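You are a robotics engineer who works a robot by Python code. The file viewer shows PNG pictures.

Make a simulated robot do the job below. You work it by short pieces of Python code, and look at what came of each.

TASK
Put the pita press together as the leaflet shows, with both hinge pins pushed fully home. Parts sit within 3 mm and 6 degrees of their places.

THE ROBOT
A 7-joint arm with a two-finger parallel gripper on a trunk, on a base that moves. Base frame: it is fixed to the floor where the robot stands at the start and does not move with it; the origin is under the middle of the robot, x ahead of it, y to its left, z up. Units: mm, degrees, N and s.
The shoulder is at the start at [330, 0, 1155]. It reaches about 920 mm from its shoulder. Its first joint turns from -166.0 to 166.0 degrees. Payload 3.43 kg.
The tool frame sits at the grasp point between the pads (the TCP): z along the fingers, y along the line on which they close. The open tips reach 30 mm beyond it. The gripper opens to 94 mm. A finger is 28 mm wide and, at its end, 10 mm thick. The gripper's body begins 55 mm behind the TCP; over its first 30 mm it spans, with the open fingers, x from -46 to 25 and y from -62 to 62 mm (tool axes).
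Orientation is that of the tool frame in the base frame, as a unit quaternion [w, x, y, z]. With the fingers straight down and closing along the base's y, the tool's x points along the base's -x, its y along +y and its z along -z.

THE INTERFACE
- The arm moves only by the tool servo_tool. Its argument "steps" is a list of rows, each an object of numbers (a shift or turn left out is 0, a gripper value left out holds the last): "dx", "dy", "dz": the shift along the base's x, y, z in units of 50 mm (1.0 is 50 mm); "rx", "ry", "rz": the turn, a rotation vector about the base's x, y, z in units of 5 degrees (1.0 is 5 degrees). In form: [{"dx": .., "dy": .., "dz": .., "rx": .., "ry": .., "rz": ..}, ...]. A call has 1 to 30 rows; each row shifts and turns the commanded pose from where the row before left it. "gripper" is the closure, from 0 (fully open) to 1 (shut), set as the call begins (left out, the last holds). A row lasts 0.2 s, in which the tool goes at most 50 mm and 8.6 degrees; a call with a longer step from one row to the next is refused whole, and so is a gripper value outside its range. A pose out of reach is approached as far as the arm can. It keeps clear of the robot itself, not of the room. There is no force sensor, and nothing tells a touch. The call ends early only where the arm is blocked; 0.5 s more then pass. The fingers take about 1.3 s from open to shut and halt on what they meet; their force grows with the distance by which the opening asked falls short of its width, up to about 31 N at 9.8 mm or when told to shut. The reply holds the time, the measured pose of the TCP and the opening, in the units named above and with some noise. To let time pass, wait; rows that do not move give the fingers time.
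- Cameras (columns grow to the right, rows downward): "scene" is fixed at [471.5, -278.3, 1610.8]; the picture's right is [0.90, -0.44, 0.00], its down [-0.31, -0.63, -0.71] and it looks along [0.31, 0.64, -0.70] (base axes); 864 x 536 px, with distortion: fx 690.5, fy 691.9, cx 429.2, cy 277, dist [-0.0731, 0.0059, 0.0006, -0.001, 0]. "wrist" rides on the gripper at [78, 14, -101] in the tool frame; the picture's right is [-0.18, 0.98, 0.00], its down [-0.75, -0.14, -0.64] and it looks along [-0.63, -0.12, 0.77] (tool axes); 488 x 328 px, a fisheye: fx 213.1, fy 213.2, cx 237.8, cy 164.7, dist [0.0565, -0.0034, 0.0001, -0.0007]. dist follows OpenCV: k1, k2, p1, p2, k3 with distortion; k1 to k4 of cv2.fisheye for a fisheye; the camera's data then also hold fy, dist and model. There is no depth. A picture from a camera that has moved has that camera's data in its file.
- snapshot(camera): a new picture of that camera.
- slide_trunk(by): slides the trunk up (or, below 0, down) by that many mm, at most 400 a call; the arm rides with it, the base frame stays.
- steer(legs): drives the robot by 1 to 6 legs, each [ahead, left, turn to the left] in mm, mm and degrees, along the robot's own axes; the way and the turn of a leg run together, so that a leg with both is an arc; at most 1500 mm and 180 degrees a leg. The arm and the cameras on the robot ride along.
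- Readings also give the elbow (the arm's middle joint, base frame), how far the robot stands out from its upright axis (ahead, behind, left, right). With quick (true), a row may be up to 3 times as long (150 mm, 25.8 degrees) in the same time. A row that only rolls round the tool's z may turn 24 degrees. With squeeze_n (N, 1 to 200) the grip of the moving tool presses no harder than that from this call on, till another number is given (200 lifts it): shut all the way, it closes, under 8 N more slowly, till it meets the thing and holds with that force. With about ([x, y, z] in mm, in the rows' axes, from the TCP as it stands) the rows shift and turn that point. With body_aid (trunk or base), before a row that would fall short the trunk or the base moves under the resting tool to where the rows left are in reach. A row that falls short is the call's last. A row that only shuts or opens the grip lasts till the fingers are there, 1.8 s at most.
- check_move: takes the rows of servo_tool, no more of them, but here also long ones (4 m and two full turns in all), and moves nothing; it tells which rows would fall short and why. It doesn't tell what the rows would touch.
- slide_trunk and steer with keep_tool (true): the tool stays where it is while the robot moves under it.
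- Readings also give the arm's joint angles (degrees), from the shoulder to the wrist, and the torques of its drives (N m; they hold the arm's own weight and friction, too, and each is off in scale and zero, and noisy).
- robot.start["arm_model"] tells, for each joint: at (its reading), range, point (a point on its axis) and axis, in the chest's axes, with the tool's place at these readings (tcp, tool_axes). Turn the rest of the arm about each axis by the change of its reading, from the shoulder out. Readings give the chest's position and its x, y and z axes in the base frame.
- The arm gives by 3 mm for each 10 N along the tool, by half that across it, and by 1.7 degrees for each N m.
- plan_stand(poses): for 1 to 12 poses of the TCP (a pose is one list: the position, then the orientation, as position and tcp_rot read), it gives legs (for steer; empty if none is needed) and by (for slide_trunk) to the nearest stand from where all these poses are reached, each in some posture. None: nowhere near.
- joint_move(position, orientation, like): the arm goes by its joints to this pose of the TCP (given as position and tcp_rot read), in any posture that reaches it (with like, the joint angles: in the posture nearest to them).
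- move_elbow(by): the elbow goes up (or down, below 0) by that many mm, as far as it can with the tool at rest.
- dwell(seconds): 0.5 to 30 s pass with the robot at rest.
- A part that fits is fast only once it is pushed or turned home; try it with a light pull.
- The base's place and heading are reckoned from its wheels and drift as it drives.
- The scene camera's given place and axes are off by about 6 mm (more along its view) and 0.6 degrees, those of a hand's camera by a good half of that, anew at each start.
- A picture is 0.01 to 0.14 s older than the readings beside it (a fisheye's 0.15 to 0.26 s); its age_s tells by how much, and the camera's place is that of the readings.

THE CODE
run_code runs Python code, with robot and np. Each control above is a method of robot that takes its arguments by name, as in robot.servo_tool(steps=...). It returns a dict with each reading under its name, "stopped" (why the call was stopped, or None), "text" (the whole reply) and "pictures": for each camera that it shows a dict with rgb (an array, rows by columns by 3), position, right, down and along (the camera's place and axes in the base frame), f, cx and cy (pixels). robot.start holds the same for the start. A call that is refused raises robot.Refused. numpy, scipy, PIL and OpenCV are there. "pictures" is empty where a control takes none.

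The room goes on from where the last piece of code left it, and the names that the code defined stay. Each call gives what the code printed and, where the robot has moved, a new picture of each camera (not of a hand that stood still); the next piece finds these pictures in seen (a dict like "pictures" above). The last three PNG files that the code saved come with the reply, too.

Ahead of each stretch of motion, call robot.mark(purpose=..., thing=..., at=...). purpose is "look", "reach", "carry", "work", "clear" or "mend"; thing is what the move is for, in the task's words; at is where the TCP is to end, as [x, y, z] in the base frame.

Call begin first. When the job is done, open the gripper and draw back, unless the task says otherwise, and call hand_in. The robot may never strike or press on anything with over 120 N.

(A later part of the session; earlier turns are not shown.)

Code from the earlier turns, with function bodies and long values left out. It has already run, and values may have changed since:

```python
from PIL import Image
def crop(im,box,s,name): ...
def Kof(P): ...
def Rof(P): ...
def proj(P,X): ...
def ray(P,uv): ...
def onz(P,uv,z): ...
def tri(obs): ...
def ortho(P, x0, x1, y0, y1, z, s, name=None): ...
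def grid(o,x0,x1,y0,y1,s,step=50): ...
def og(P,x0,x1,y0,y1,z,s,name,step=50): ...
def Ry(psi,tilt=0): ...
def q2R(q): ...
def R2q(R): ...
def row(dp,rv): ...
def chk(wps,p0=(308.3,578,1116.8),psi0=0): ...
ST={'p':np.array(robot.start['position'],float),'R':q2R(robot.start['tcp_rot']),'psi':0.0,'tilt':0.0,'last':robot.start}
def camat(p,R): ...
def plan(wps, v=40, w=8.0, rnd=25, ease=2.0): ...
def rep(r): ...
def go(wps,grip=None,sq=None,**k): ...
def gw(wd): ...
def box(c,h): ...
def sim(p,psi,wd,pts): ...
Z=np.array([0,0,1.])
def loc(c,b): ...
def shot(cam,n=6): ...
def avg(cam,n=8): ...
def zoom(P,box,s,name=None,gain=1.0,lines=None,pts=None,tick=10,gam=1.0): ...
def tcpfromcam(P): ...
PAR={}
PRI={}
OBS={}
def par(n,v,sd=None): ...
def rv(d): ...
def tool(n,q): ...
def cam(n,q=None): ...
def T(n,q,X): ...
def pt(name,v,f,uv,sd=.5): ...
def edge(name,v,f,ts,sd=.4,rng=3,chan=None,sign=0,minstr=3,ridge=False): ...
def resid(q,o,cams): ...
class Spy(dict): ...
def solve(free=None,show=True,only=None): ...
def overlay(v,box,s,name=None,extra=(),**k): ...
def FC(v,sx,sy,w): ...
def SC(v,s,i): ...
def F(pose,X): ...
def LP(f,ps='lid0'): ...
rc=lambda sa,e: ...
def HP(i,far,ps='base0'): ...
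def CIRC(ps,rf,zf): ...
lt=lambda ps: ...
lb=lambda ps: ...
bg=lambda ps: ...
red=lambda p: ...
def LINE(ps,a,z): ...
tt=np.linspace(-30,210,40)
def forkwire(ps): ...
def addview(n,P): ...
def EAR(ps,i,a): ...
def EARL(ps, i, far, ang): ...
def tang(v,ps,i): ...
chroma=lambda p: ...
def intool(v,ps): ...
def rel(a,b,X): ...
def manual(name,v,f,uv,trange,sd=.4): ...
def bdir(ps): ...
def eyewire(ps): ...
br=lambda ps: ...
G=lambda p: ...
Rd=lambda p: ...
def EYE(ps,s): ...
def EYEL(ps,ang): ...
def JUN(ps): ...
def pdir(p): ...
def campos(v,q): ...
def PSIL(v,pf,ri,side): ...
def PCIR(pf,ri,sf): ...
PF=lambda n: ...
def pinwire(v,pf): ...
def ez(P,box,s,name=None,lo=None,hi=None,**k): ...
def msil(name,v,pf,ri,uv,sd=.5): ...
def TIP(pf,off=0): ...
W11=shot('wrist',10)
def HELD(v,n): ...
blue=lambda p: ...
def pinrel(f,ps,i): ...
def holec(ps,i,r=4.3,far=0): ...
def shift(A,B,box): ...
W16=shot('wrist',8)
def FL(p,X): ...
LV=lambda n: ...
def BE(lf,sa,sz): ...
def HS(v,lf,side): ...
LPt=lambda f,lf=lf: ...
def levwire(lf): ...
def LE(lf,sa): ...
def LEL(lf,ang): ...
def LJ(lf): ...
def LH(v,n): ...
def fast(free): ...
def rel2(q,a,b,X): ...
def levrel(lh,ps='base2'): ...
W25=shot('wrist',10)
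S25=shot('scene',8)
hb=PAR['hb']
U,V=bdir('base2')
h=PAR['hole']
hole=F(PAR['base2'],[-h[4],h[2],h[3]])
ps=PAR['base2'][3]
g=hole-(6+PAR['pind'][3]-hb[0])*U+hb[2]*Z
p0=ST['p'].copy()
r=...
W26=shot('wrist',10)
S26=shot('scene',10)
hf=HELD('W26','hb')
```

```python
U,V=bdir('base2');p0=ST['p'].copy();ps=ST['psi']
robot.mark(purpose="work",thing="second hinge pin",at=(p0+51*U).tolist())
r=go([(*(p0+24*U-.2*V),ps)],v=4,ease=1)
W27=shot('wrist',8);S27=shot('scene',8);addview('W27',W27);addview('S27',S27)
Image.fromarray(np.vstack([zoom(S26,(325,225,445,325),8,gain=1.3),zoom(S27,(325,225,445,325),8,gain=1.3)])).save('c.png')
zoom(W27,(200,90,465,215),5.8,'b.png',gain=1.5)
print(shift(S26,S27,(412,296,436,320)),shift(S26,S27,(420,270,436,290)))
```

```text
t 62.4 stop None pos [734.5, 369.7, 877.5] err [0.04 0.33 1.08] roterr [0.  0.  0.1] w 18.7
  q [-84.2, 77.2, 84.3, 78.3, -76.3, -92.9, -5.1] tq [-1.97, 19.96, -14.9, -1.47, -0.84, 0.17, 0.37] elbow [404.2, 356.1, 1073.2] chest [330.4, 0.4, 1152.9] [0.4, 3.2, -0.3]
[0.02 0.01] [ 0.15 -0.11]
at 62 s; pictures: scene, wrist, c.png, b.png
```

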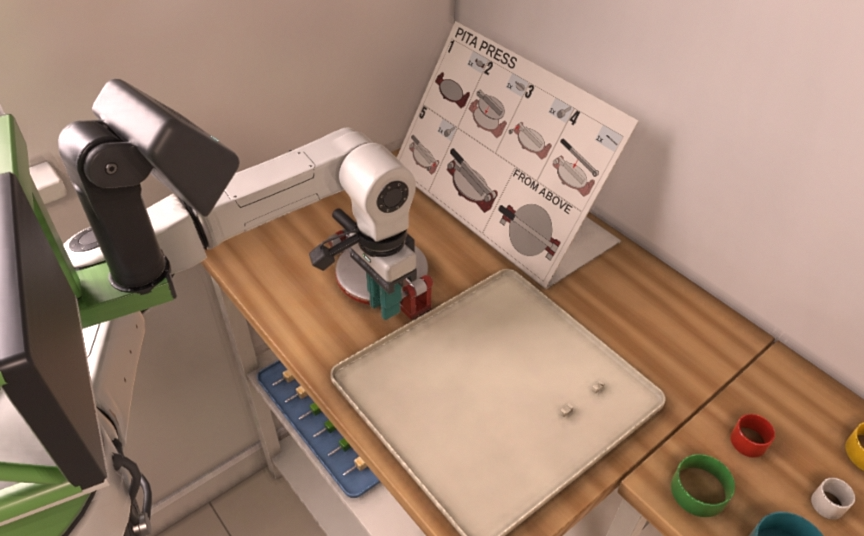

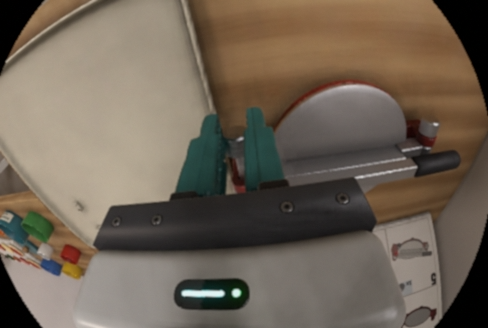

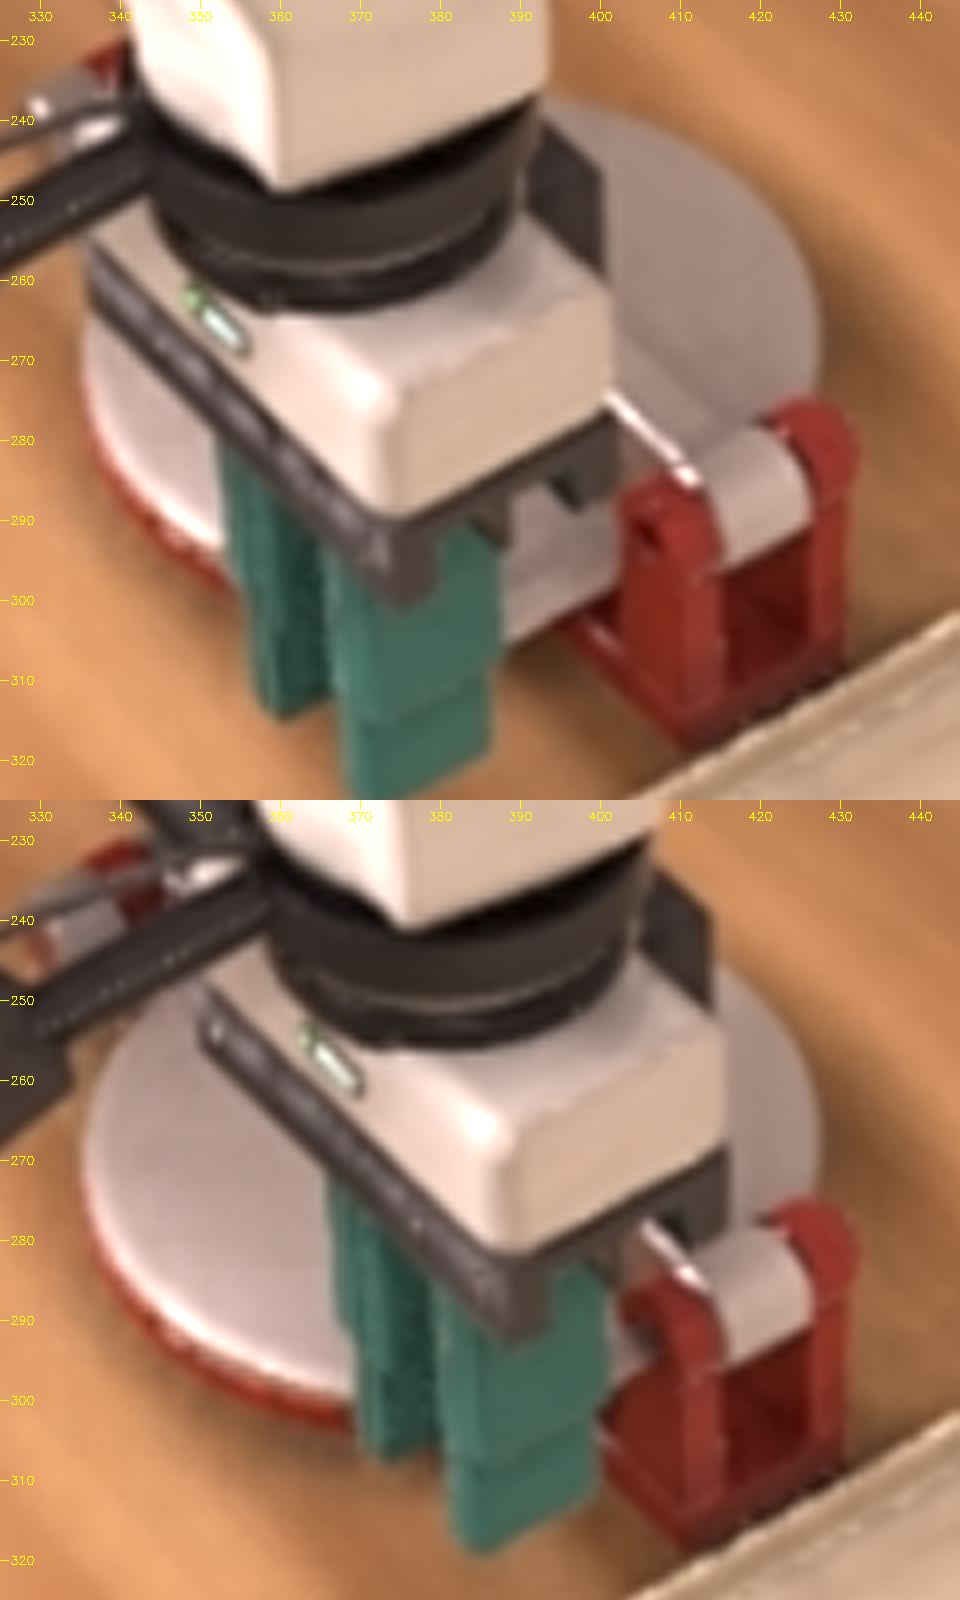

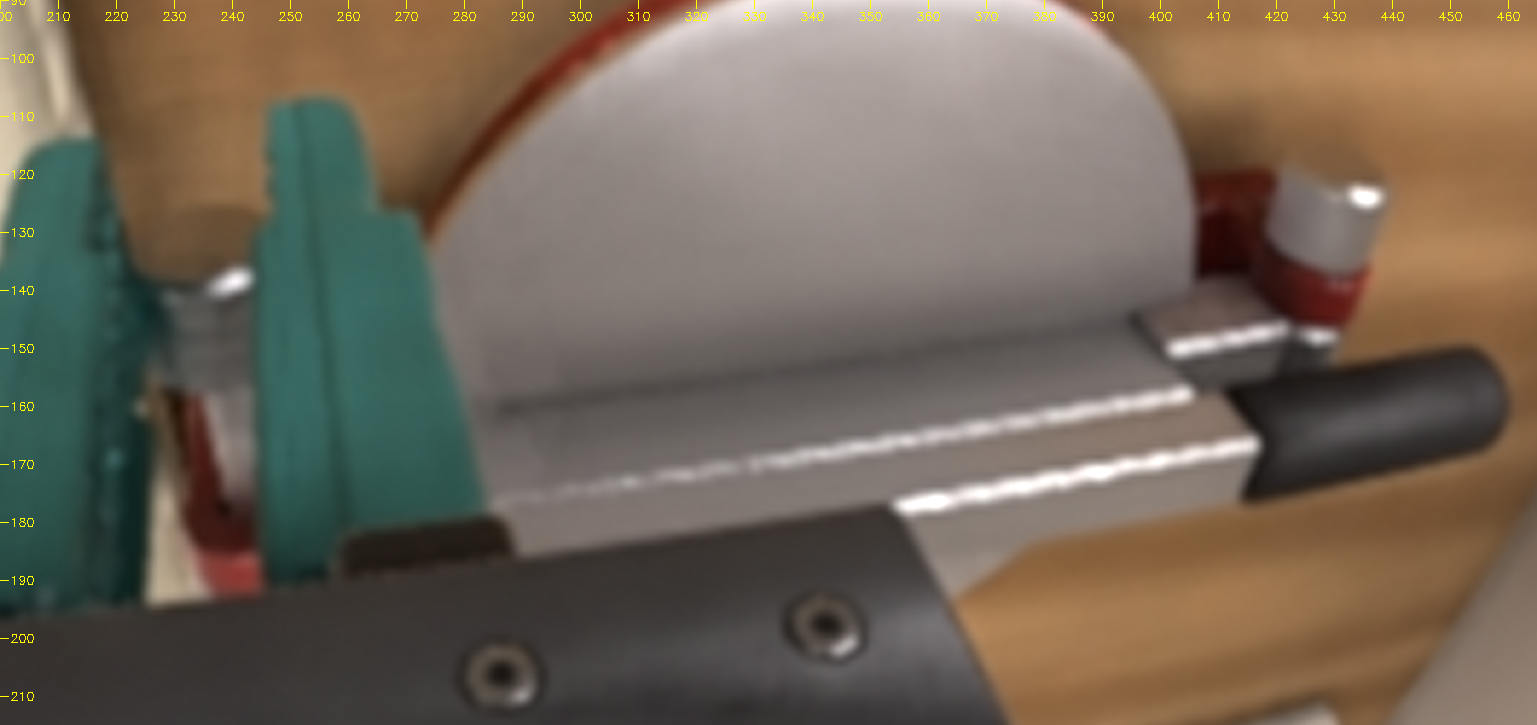

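```python
p0=ST['p'].copy()
r=go([(*(p0+26.5*U),ST['psi'])],v=4,ease=1)
W28=shot('wrist',8);S28=shot('scene',8);addview('W28',W28);addview('S28',S28)
Image.fromarray(np.hstack([zoom(W16,(210,125,260,195),14,gain=1.8),zoom(W28,(210,125,260,195),14,gain=1.8)])).save('b.png')
print(shift(S26,S28,(416,296,436,320)),shift(S26,S28,(422,270,436,290)))
for W in(W16,W28): print(np.round(W['f32'][153:180,238,0]),np.round(W['f32'][153:180,238,1]),sep='\n')
```

```text
t 64.1 stop None pos [758.7, 375.1, 878.2] err [-1.66  0.08  1.78] roterr [-0.02  0.23  0.22] w 18.7
  q [-80.1, 77.5, 83.2, 72.2, -76.1, -92.7, -3.3] tq [-2.08, 20.01, -15.14, -1.54, -0.44, 1.51, 0.38] elbow [429.9, 350.2, 1077.4] chest [330.2, 0.3, 1153.0] [0.4, 3.2, -0.3]
[-0.03 -0.04] [ 0.28 -0.17]
[ 57.  59.  59.  58.  57.  59.  61.  63.  60.  45.  33.  38.  47.  51.  52.  52.  53.  54.  54.  49.  56.  82. 102. 104. 101. 100. 100.]
[53. 55. 56. 54. 54. 55. 57. 59. 55. 36. 17. 14. 18. 20. 20. 21. 20. 21. 22. 21. 34. 68. 92. 97. 94. 92. 93.]
[ 55.  56.  57.  60.  56.  41.  21.  11.  16.  27.  35.  37.  38.  39.  41.  42.  42.  40.  36.  45.  70.  92. 103. 107. 110. 112. 113.]
[ 53.  54.  55.  57.  54.  38.  16.   2.   4.  13.  18.  19.  19.  20.  21.  21.  21.  20.  20.  34.  61.  84.  95.  99. 102. 103. 104.]
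at 64 s; pictures: scene, wrist, b.png
```

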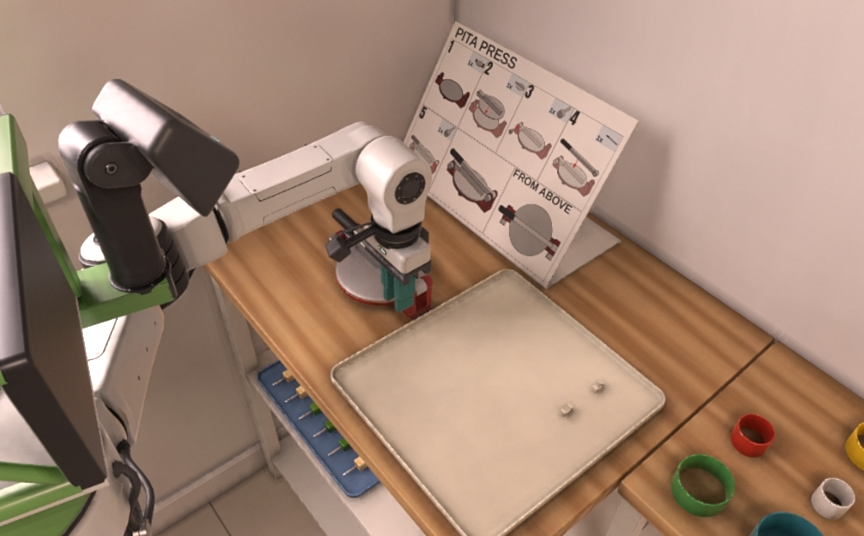

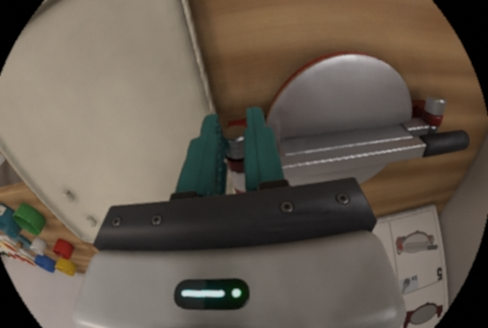

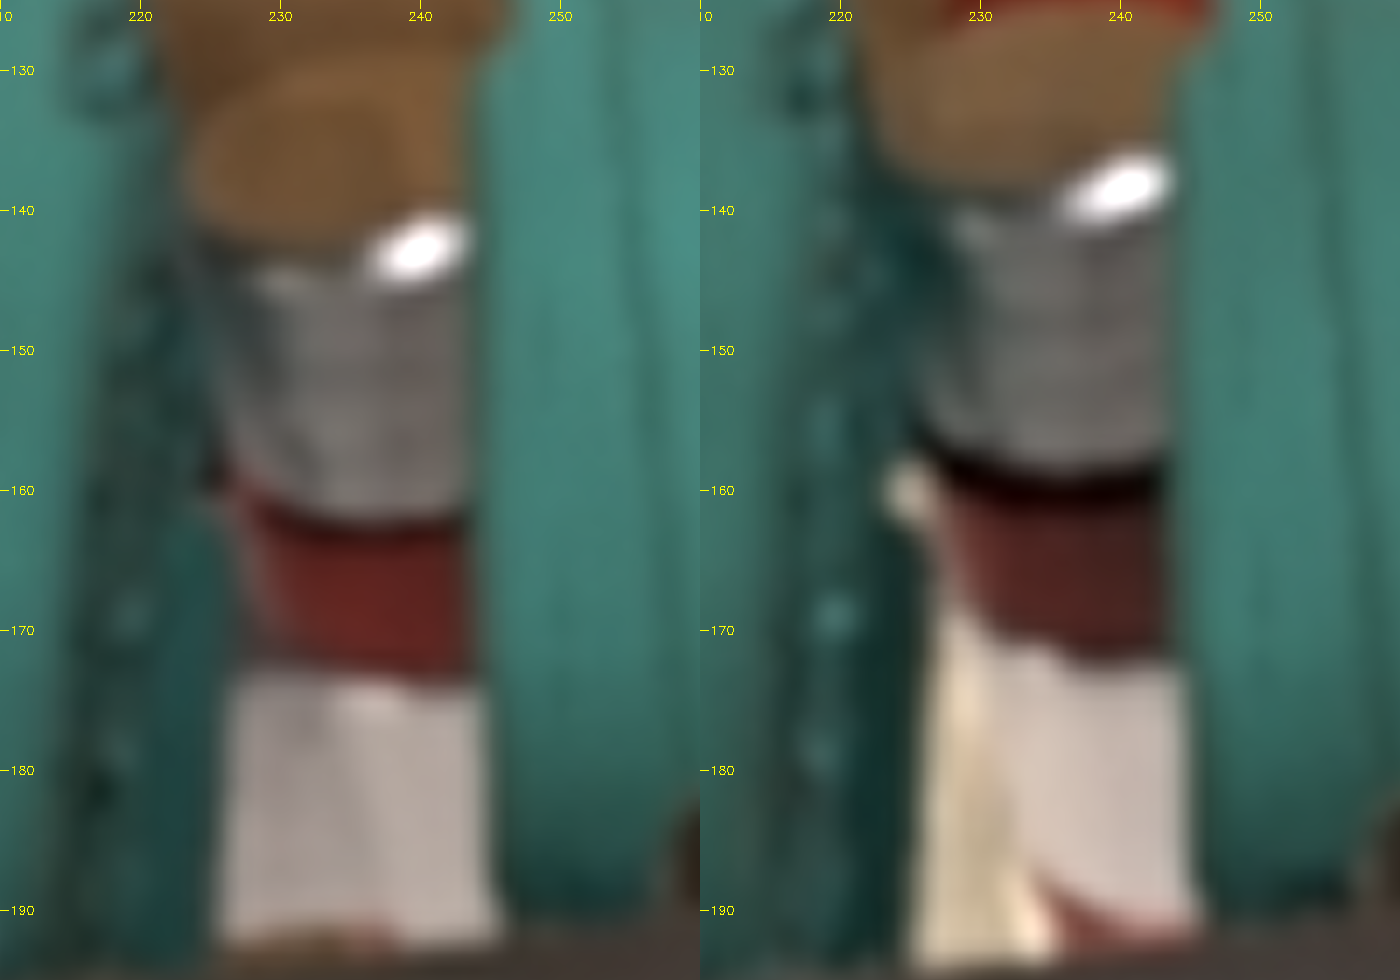

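```python
p0=ST['p'].copy()
r=go([(*(p0+3*U),ST['psi'])],v=2,ease=.5)
W29=shot('wrist',8);S29=shot('scene',8);addview('W29',W29);addview('S29',S29)
Image.fromarray(np.hstack([zoom(W28,(210,125,260,195),14,gain=1.8),zoom(W29,(210,125,260,195),14,gain=1.8)])).save('b.png')
print(shift(S26,S29,(416,296,436,320)),shift(S26,S29,(422,270,436,290)))
for W in(W28,W29): print(np.round(W['f32'][153:180,238,0]),np.round(W['f32'][153:180,238,1]),sep='\n')
```

```text
t 64.8 stop None pos [759.8, 374.9, 877.2] err [-3.49 -0.76  0.78] roterr [-0.15  0.33  0.22] w 18.7
  q [-79.6, 77.6, 83.1, 71.5, -76.1, -92.9, -3.1] tq [-0.85, 21.36, -16.45, -1.64, -0.42, 2.46, 0.38] elbow [434.2, 350.5, 1076.2] chest [330.2, 0.3, 1152.9] [0.3, 3.2, -0.3]
[ 0.68 -0.34] [ 0.99 -0.64]
[ 55.  56.  57.  60.  56.  41.  21.  11.  16.  27.  35.  37.  38.  39.  41.  42.  42.  40.  36.  45.  70.  92. 103. 107. 110. 112. 113.]
[ 53.  54.  55.  57.  54.  38.  16.   2.   4.  13.  18.  19.  19.  20.  21.  21.  21.  20.  20.  34.  61.  84.  95.  99. 102. 103. 104.]
[ 53.  54.  56.  58.  55.  41.  23.  21.  31.  34.  36.  37.  37.  38.  38.  38.  37.  38.  53.  78.  96. 103. 105. 107. 110. 111. 112.]
[ 51.  52.  53.  55.  52.  36.  15.   9.  15.  18.  19.  18.  18.  19.  20.  20.  21.  26.  44.  71.  89.  96.  97.  98. 102. 103. 104.]
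at 65 s; pictures: scene, wrist, b.png
```

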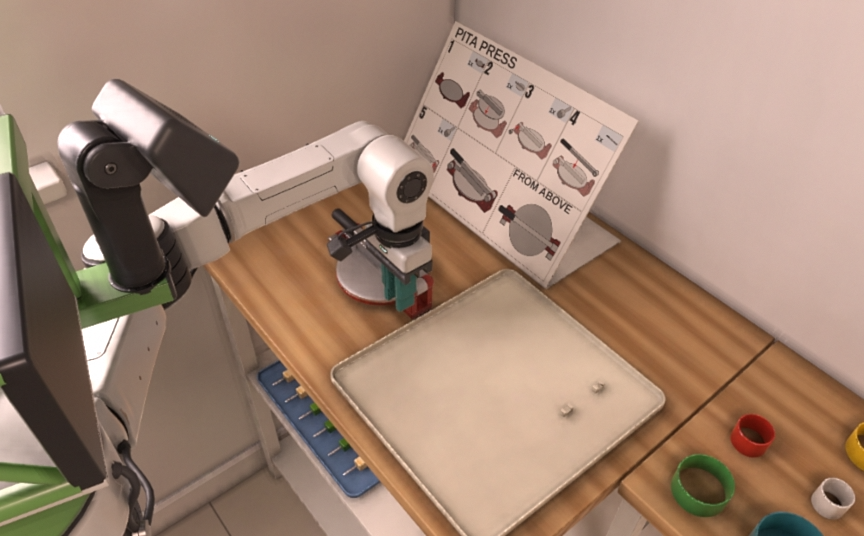

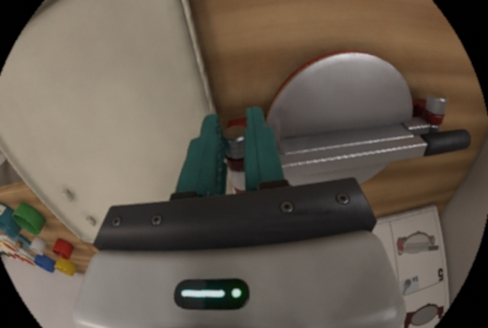

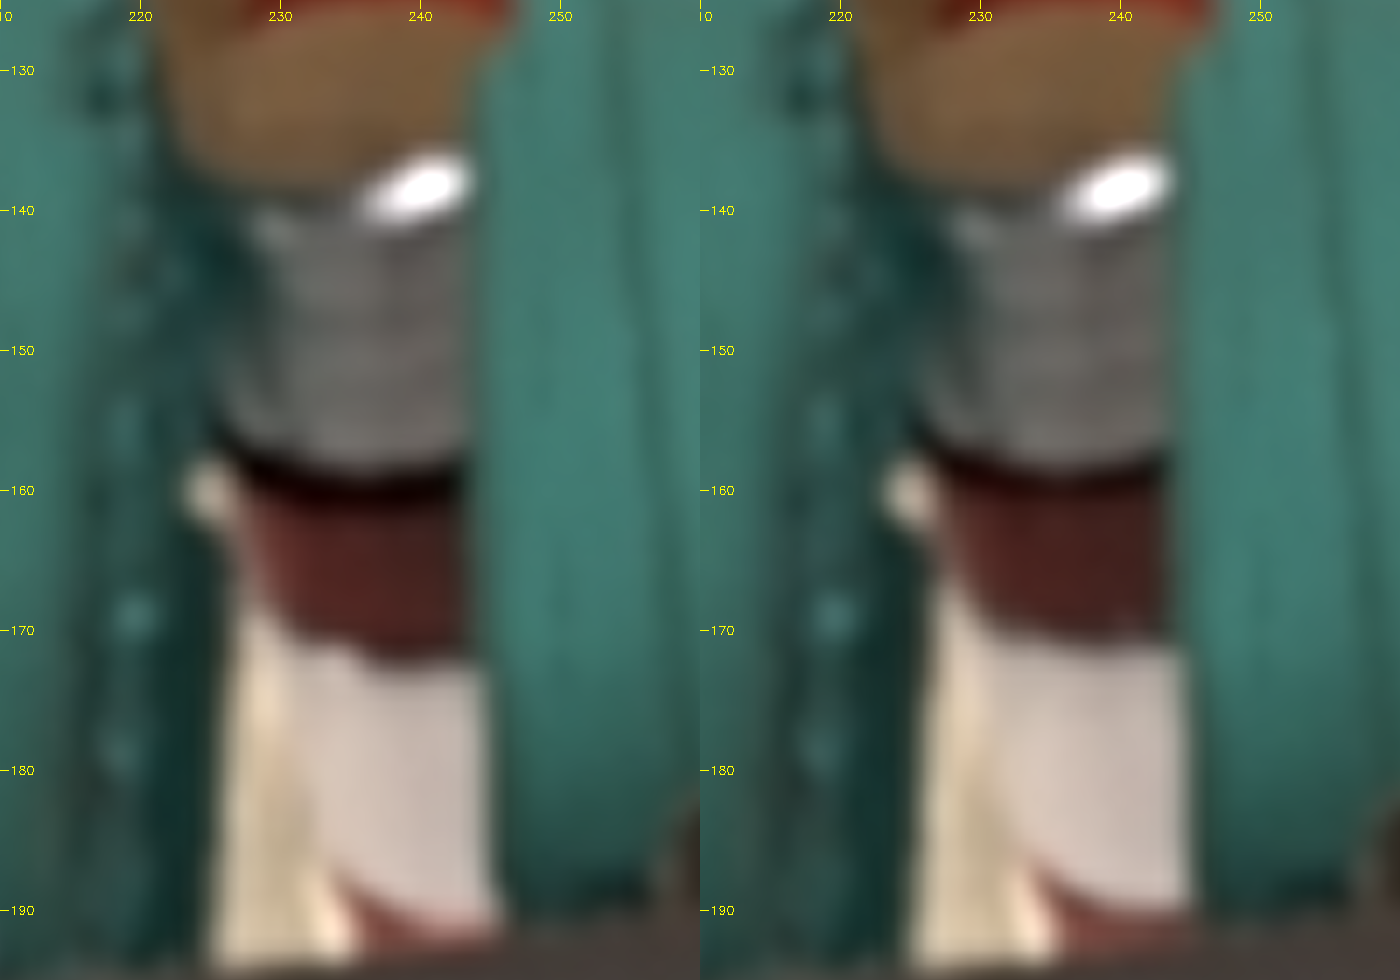

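```python
p0=ST['p'].copy()
r=go([(*(p0-5*U),ST['psi'])],v=2.5,ease=.5)
W30=shot('wrist',8);S30=shot('scene',8);addview('W30',W30);addview('S30',S30)
Image.fromarray(np.hstack([zoom(W29,(210,125,260,195),14,gain=1.8),zoom(W30,(210,125,260,195),14,gain=1.8)])).save('b.png')
print(shift(S26,S30,(416,296,436,320)),shift(S26,S30,(422,270,436,290)))
for W in(W29,W30): print(np.round(W['f32'][153:180,238,0]),np.round(W['f32'][153:180,238,1]),sep='\n')
```

```text
t 65.6 stop None pos [759.9, 373.6, 878.1] err [ 1.5  -0.99  1.68] roterr [0.11 0.01 0.33] w 18.7
  q [-80.1, 77.5, 83.1, 72.4, -75.9, -92.6, -3.5] tq [-2.34, 20.0, -14.71, -0.39, -1.0, 0.09, 0.38] elbow [428.4, 352.8, 1073.9] chest [330.6, 0.6, 1152.9] [0.5, 3.3, -0.3]
[ 0.75 -0.35] [ 0.95 -0.75]
[ 53.  54.  56.  58.  55.  41.  23.  21.  31.  34.  36.  37.  37.  38.  38.  38.  37.  38.  53.  78.  96. 103. 105. 107. 110. 111. 112.]
[ 51.  52.  53.  55.  52.  36.  15.   9.  15.  18.  19.  18.  18.  19.  20.  20.  21.  26.  44.  71.  89.  96.  97.  98. 102. 103. 104.]
[ 53.  54.  56.  58.  56.  41.  25.  23.  31.  36.  36.  38.  39.  41.  41.  41.  38.  34.  47.  74.  94. 102. 104. 107. 110. 111. 112.]
[ 50.  52.  53.  55.  52.  36.  15.   9.  15.  18.  18.  18.  19.  20.  20.  20.  20.  20.  38.  67.  87.  94.  96.  98. 101. 103. 104.]
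at 66 s; pictures: scene, wrist, b.png
```

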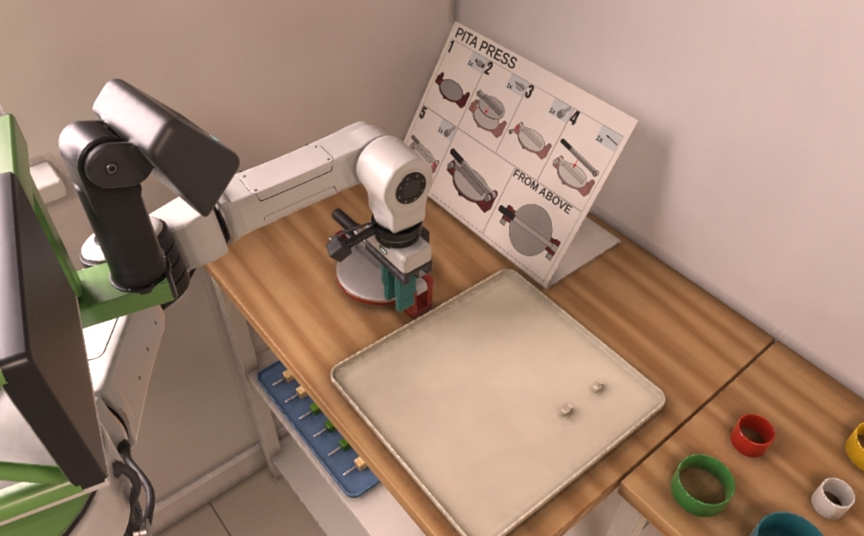

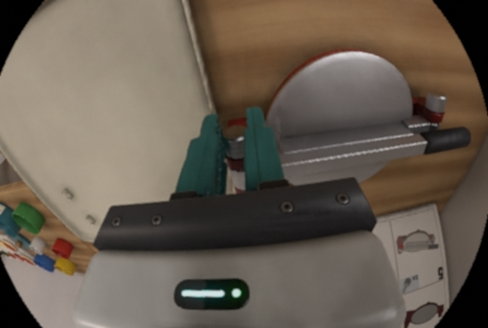

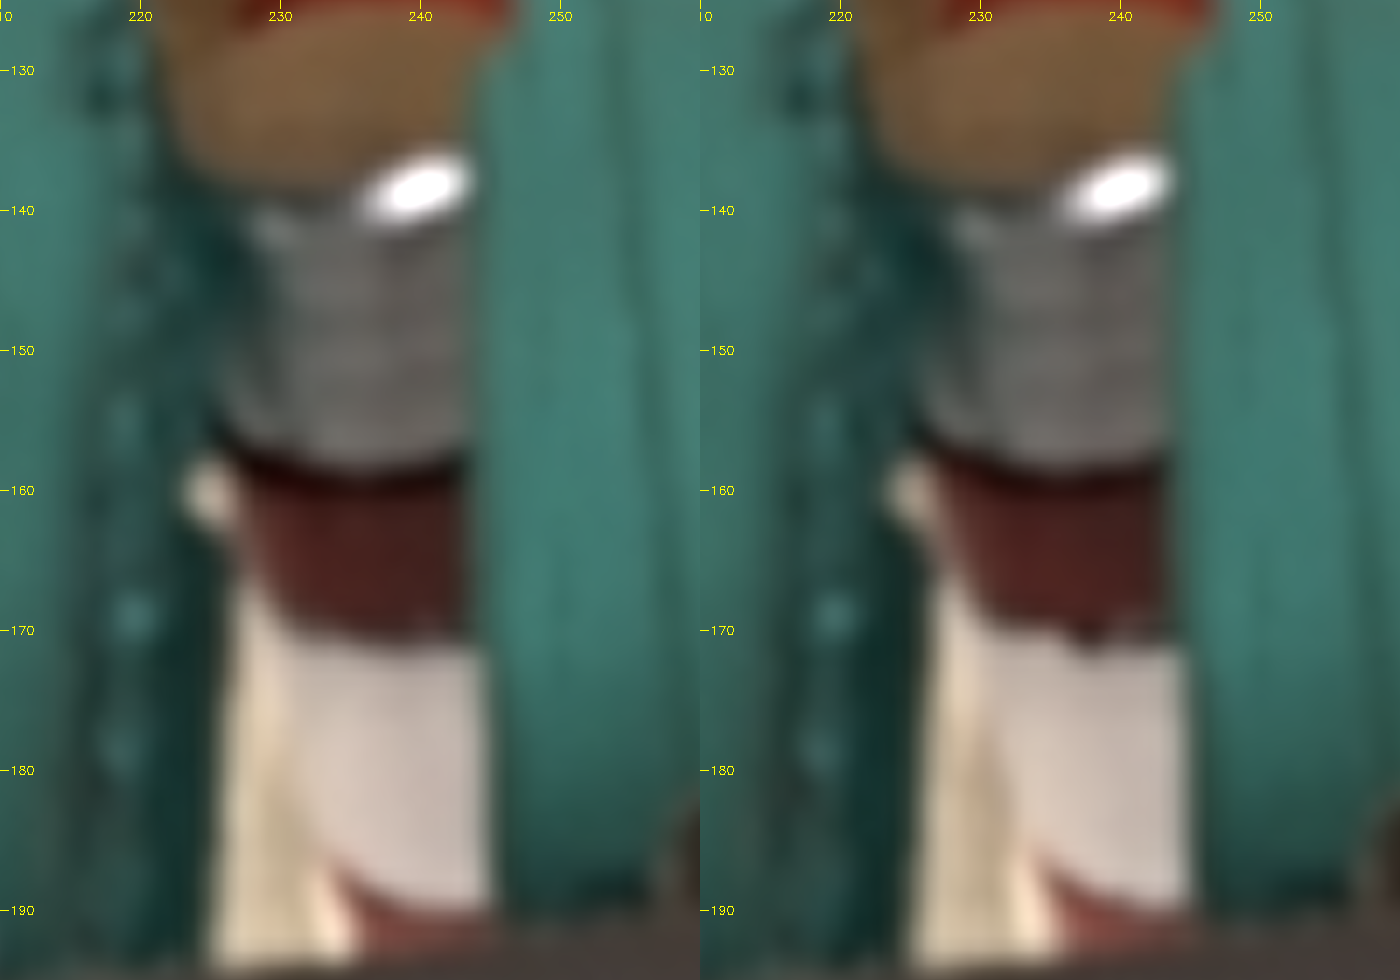

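```python
p0=ST['p'].copy()
r=go([(*(p0-1.6*U),ST['psi'])],v=2.5,ease=.3)
W31=shot('wrist',8);S31=shot('scene',8)
print(shift(S26,S31,(416,296,436,320)),shift(S26,S31,(422,270,436,290)))
for W in(W30,W31): print(np.round(W['f32'][153:180,238,0]),np.round(W['f32'][153:180,238,1]),sep='\n')
```

```text
t 66.0 stop None pos [757.5, 373.4, 878.7] err [ 0.66 -0.85  2.28] roterr [ 0.01 -0.11  0.22] w 18.7
  q [-80.4, 77.4, 83.1, 72.8, -75.9, -92.7, -3.5] tq [-2.37, 20.28, -14.71, -0.68, -0.91, -0.07, 0.34] elbow [426.9, 350.9, 1076.7] chest [330.5, 0.5, 1152.9] [0.4, 3.2, -0.3]
[ 0.76 -0.36] [ 0.74 -0.59]
[ 53.  54.  56.  58.  56.  41.  25.  23.  31.  36.  36.  38.  39.  41.  41.  41.  38.  34.  47.  74.  94. 102. 104. 107. 110. 111. 112.]
[ 50.  52.  53.  55.  52.  36.  15.   9.  15.  18.  18.  18.  19.  20.  20.  20.  20.  20.  38.  67.  87.  94.  96.  98. 101. 103. 104.]
[ 55.  58.  59.  60.  58.  42.  22.  11.  17.  28.  35.  38.  40.  41.  43.  44.  44.  48.  65.  87. 101. 106. 108. 110. 114. 114. 116.]
[ 53.  55.  56.  58.  56.  39.  16.   3.   5.  14.  18.  20.  20.  21.  21.  22.  23.  30.  52.  77.  93.  98. 100. 101. 105. 106. 107.]
at 66 s; pictures: scene, wrist
```

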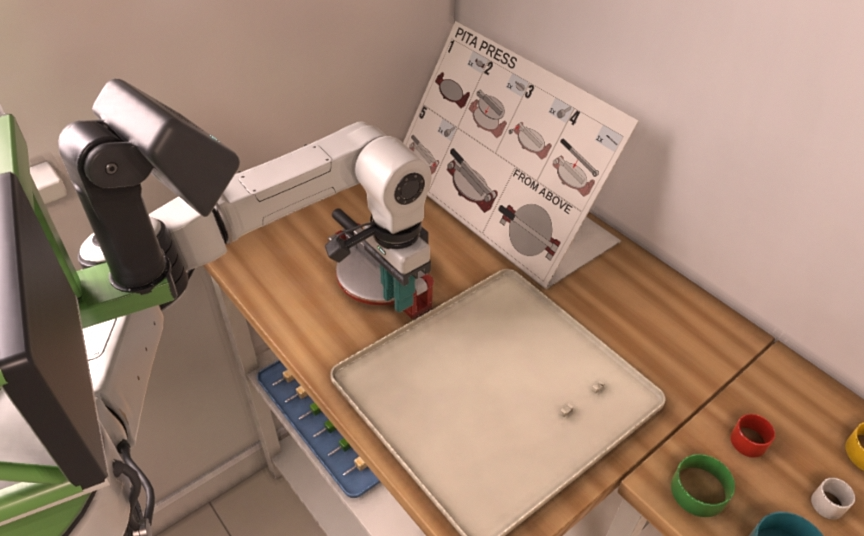

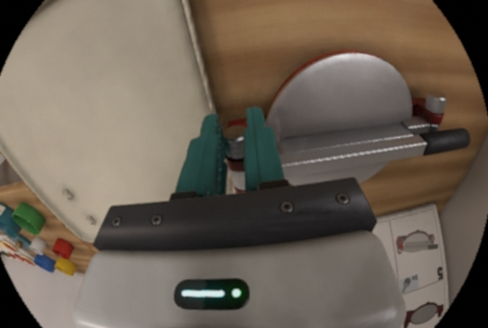

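```python
p0=ST['p'].copy()
robot.mark(purpose="work",thing="second hinge pin",at=(p0-1.8*U).tolist())
r=go([(*(p0-1.8*U),ST['psi'])],v=2.5,ease=.3)
W32=shot('wrist',8);S32=shot('scene',8)
print(shift(S26,S32,(416,296,436,320)),shift(S26,S32,(422,270,436,290)))
for W in(W31,W32): print(np.round(W['f32'][153:180,238,0]),np.round(W['f32'][153:180,238,1]),sep='\n')
Image.fromarray(np.hstack([zoom(W,(215,125,255,195),12,gain=1.8) for W in (W30,W31,W32)])).save('b.png')
```

```text
t 66.6 stop None pos [754.8, 374.4, 878.5] err [-0.28  0.53  2.08] roterr [ 0.01 -0.11  0.22] w 18.7
  q [-80.8, 77.3, 83.1, 73.4, -75.8, -92.7, -3.6] tq [-2.54, 19.24, -14.0, -0.72, -0.75, 0.13, 0.42] elbow [423.6, 352.6, 1076.2] chest [330.4, 0.4, 1152.9] [0.4, 3.2, -0.3]
[ 0.71 -0.35] [ 0.66 -0.6 ]
[ 55.  58.  59.  60.  58.  42.  22.  11.  17.  28.  35.  38.  40.  41.  43.  44.  44.  48.  65.  87. 101. 106. 108. 110. 114. 114. 116.]
[ 53.  55.  56.  58.  56.  39.  16.   3.   5.  14.  18.  20.  20.  21.  21.  22.  23.  30.  52.  77.  93.  98. 100. 101. 105. 106. 107.]
[ 55.  57.  58.  60.  58.  41.  19.   7.   6.   6.   9.  17.  32.  46.  51.  52.  53.  54.  54.  53.  66.  94. 112. 114. 113. 113. 114.]
[ 53.  54.  56.  57.  55.  38.  16.   4.   3.   3.   3.   6.  14.  22.  24.  24.  24.  24.  24.  26.  43.  77. 100. 104. 104. 105. 106.]
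at 67 s; pictures: scene, wrist, b.png
```

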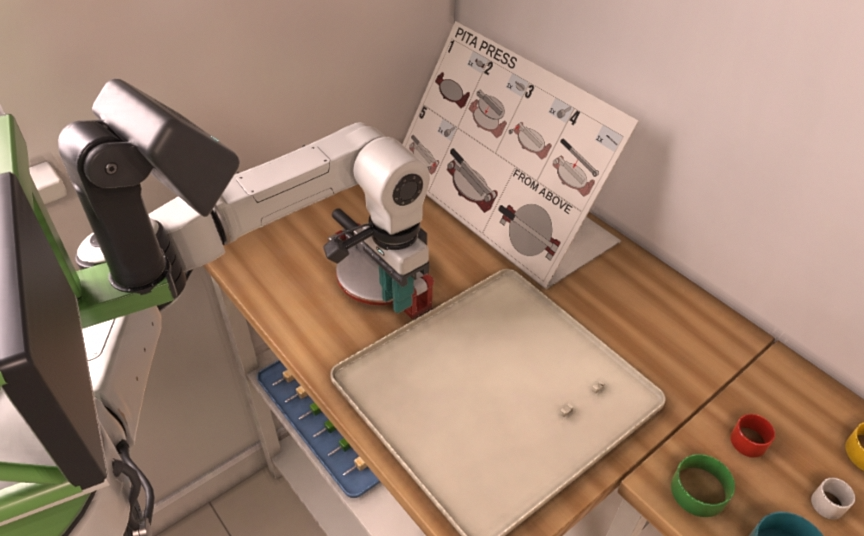

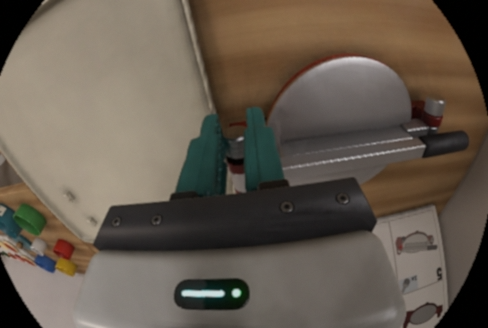

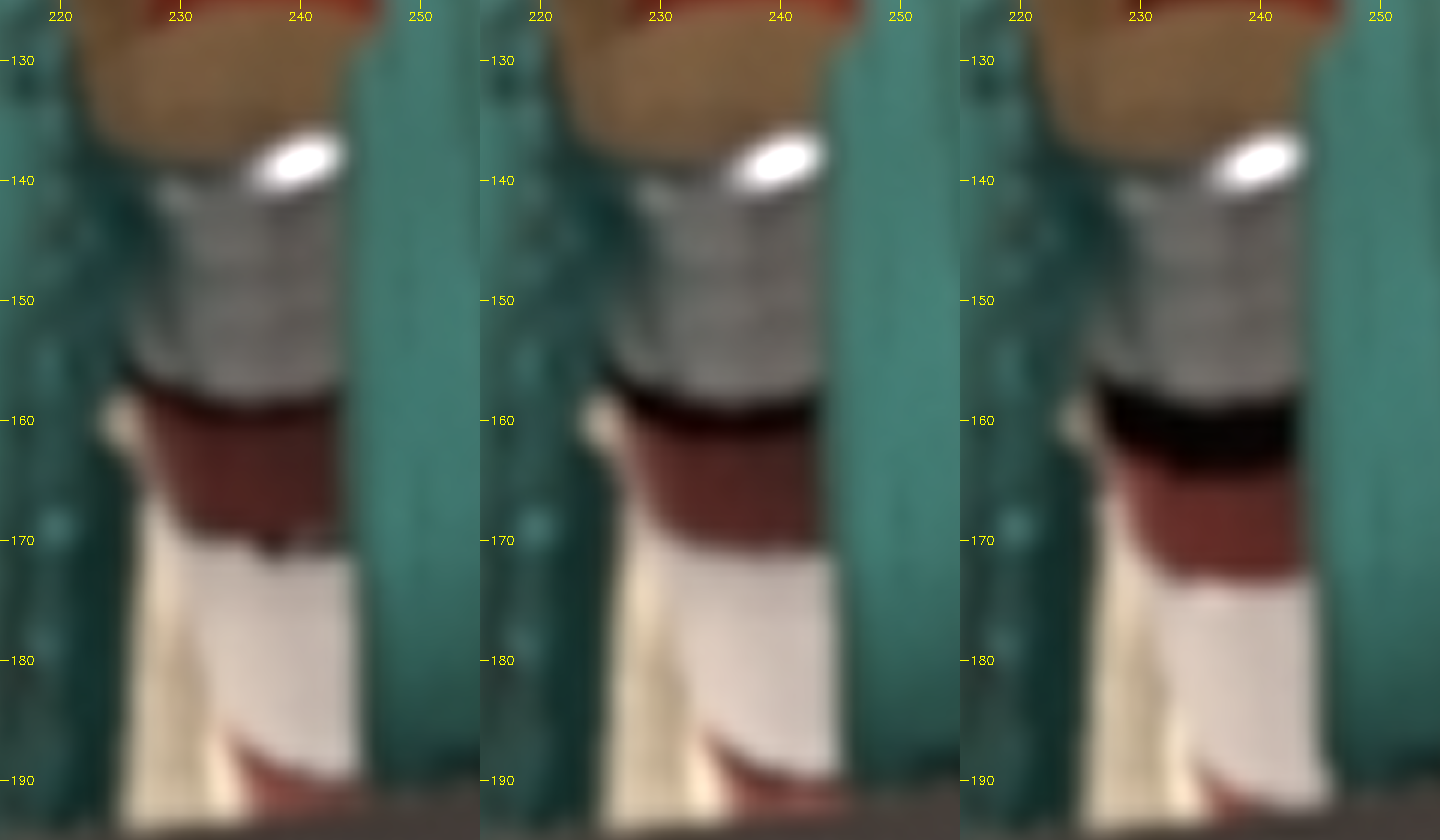

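```python
def gap(W,col=238):
    g=W['f32'][150:172,col-1:col+2,0].mean(1);y=np.arange(150,172);yy=np.arange(150,171,.02)
    from scipy.interpolate import CubicSpline
    d=CubicSpline(y,g)(yy,1);i=np.argmin(np.where((yy>156)&(yy<161),d,0));j=np.argmax(np.where((yy>yy[i])&(yy<167.5),d,0));return round(yy[j]-yy[i],2)
print([gap(W) for W in(W28,W29,W30,W31,W32)])
robot.mark(purpose="mend",thing="second hinge pin",at=(ST['p']+8.5*U).tolist())
LOG=[]
for d in (2,1.2,1,1,1,1,1):
    r=robot.servo_tool(steps=[row(d*U,[0,0,0])]);ST['p']=ST['p']+d*U;ST['last']=r
    W=shot('wrist',4);S=shot('scene',3);s=shift(S26,S,(416,296,436,320));LOG.append((W,S,r))
    print(d,'gap px',gap(W),'F',round((r['joint torques'][5]-.15)/.229,1),r['joint torques'],'base',s,r['position'],r['t'])
    if s is not None and s[0]>1.1: break
```

```text
[np.float64(3.18), np.float64(2.34), np.float64(2.4), np.float64(3.12), np.float64(6.52)]
2 gap px 6.94 F 0.7 [-2.35, 20.67, -14.79, -1.22, -0.69, 0.32, 0.33] base [ 0.71 -0.34] [756.2, 374.0, 878.1] 67.2
1.2 gap px 5.8 F 1.3 [-2.49, 19.79, -14.73, -1.76, -0.49, 0.45, 0.34] base [ 0.78 -0.35] [757.1, 373.4, 877.3] 67.7
1 gap px 5.06 F 0.7 [-2.48, 20.81, -14.84, -1.61, -0.48, 0.3, 0.35] base [ 0.76 -0.36] [757.6, 373.5, 877.4] 68.2
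1 gap px 3.22 F 0.9 [-2.9, 20.8, -14.65, -1.74, -0.52, 0.35, 0.36] base [ 0.71 -0.35] [759.3, 373.0, 877.4] 68.8
1 gap px 3.02 F 1.3 [-2.69, 20.26, -14.31, -1.99, -0.4, 0.45, 0.33] base [ 0.75 -0.35] [759.7, 373.1, 877.2] 69.3
1 gap px 2.5 F 5.5 [-1.57, 20.77, -14.73, -1.67, -0.33, 1.4, 0.32] base [ 0.75 -0.34] [759.8, 373.1, 877.2] 69.7
1 gap px 2.42 F 8.2 [-0.46, 20.43, -15.66, -1.49, -0.53, 2.03, 0.32] base [ 0.71 -0.35] [760.9, 374.5, 878.2] 70.1
at 70 s; pictures: scene, wrist
```

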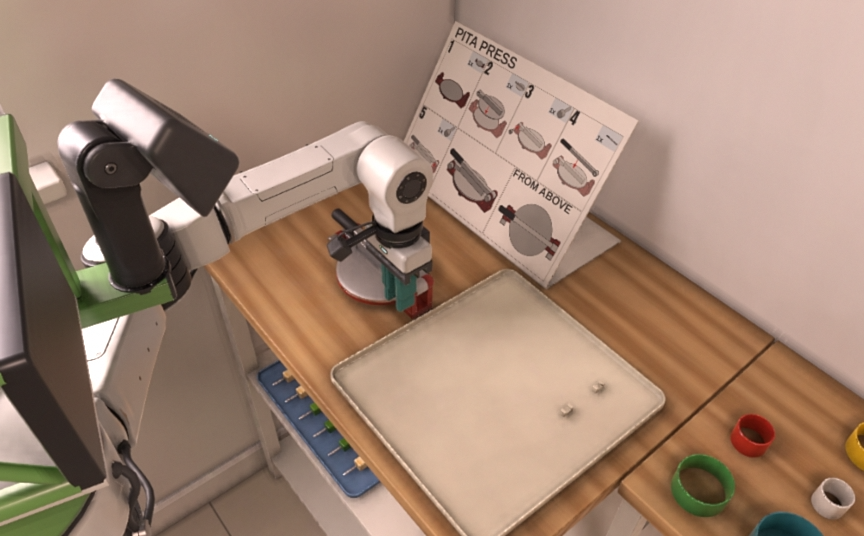

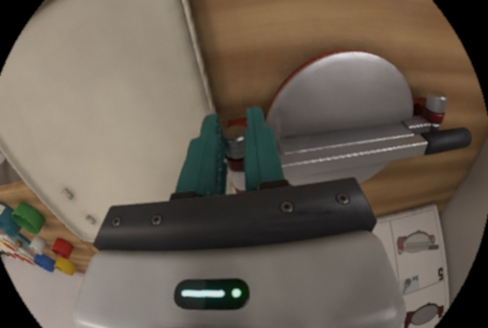

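```python
g=F(PAR['base2'],[-32,-35,0]);g[2]=975
robot.mark(purpose="clear",thing="second hinge pin",at=g.tolist())
r=robot.servo_tool(steps=[row(-1.0*U,[0,0,0]),{},{},{}],gripper=gw(42));ST['p']=ST['p']-1.0*U;ST['last']=r;rep(r)
W33=shot('wrist',8);assert r['width']>30
p0=ST['p'].copy()
r=go([(*(p0-7*U+45*Z),ST['psi']),(*g,ST['psi'])],v=30,ease=2,grip=0.0)
W34=shot('wrist',12);S34=shot('scene',12);addview('W34',W34);addview('S34',S34)
zoom(W33,(200,115,280,200),12,'a.png',gain=1.7)
zoom(W34,(120,20,400,160),5.5,'b.png',gain=1.4);zoom(S34,(315,195,450,330),10,'c.png',gain=1.25)
```

```text
t 71.0 stop None pos [761.9, 375.0, 876.1] err [-0.21 -0.4  -0.32] roterr [-0.01  0.11  0.44] w 41.7
  q [-79.5, 77.3, 82.8, 71.4, -75.7, -92.8, -3.1] tq [-1.6, 19.77, -13.68, -0.1, -0.91, 0.13, 0.34] elbow [432.6, 349.8, 1075.5] chest [330.5, 0.5, 1152.9] [0.5, 3.3, -0.3]
t 72.8 stop None pos [749.4, 433.5, 978.4] err [ 0.73 -0.08  3.4 ] roterr [-0.13  0.1   0.44] w 93.8
  q [-78.8, 81.1, 68.5, 63.5, -72.0, -104.9, 6.9] tq [-1.76, 21.26, -12.39, 0.45, -0.91, 0.23, 0.37] elbow [439.6, 355.6, 1106.4] chest [329.6, 0.7, 1152.6] [0.4, 3.2, -0.3]
at 73 s; pictures: scene, wrist, a.png, b.png, c.png
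```

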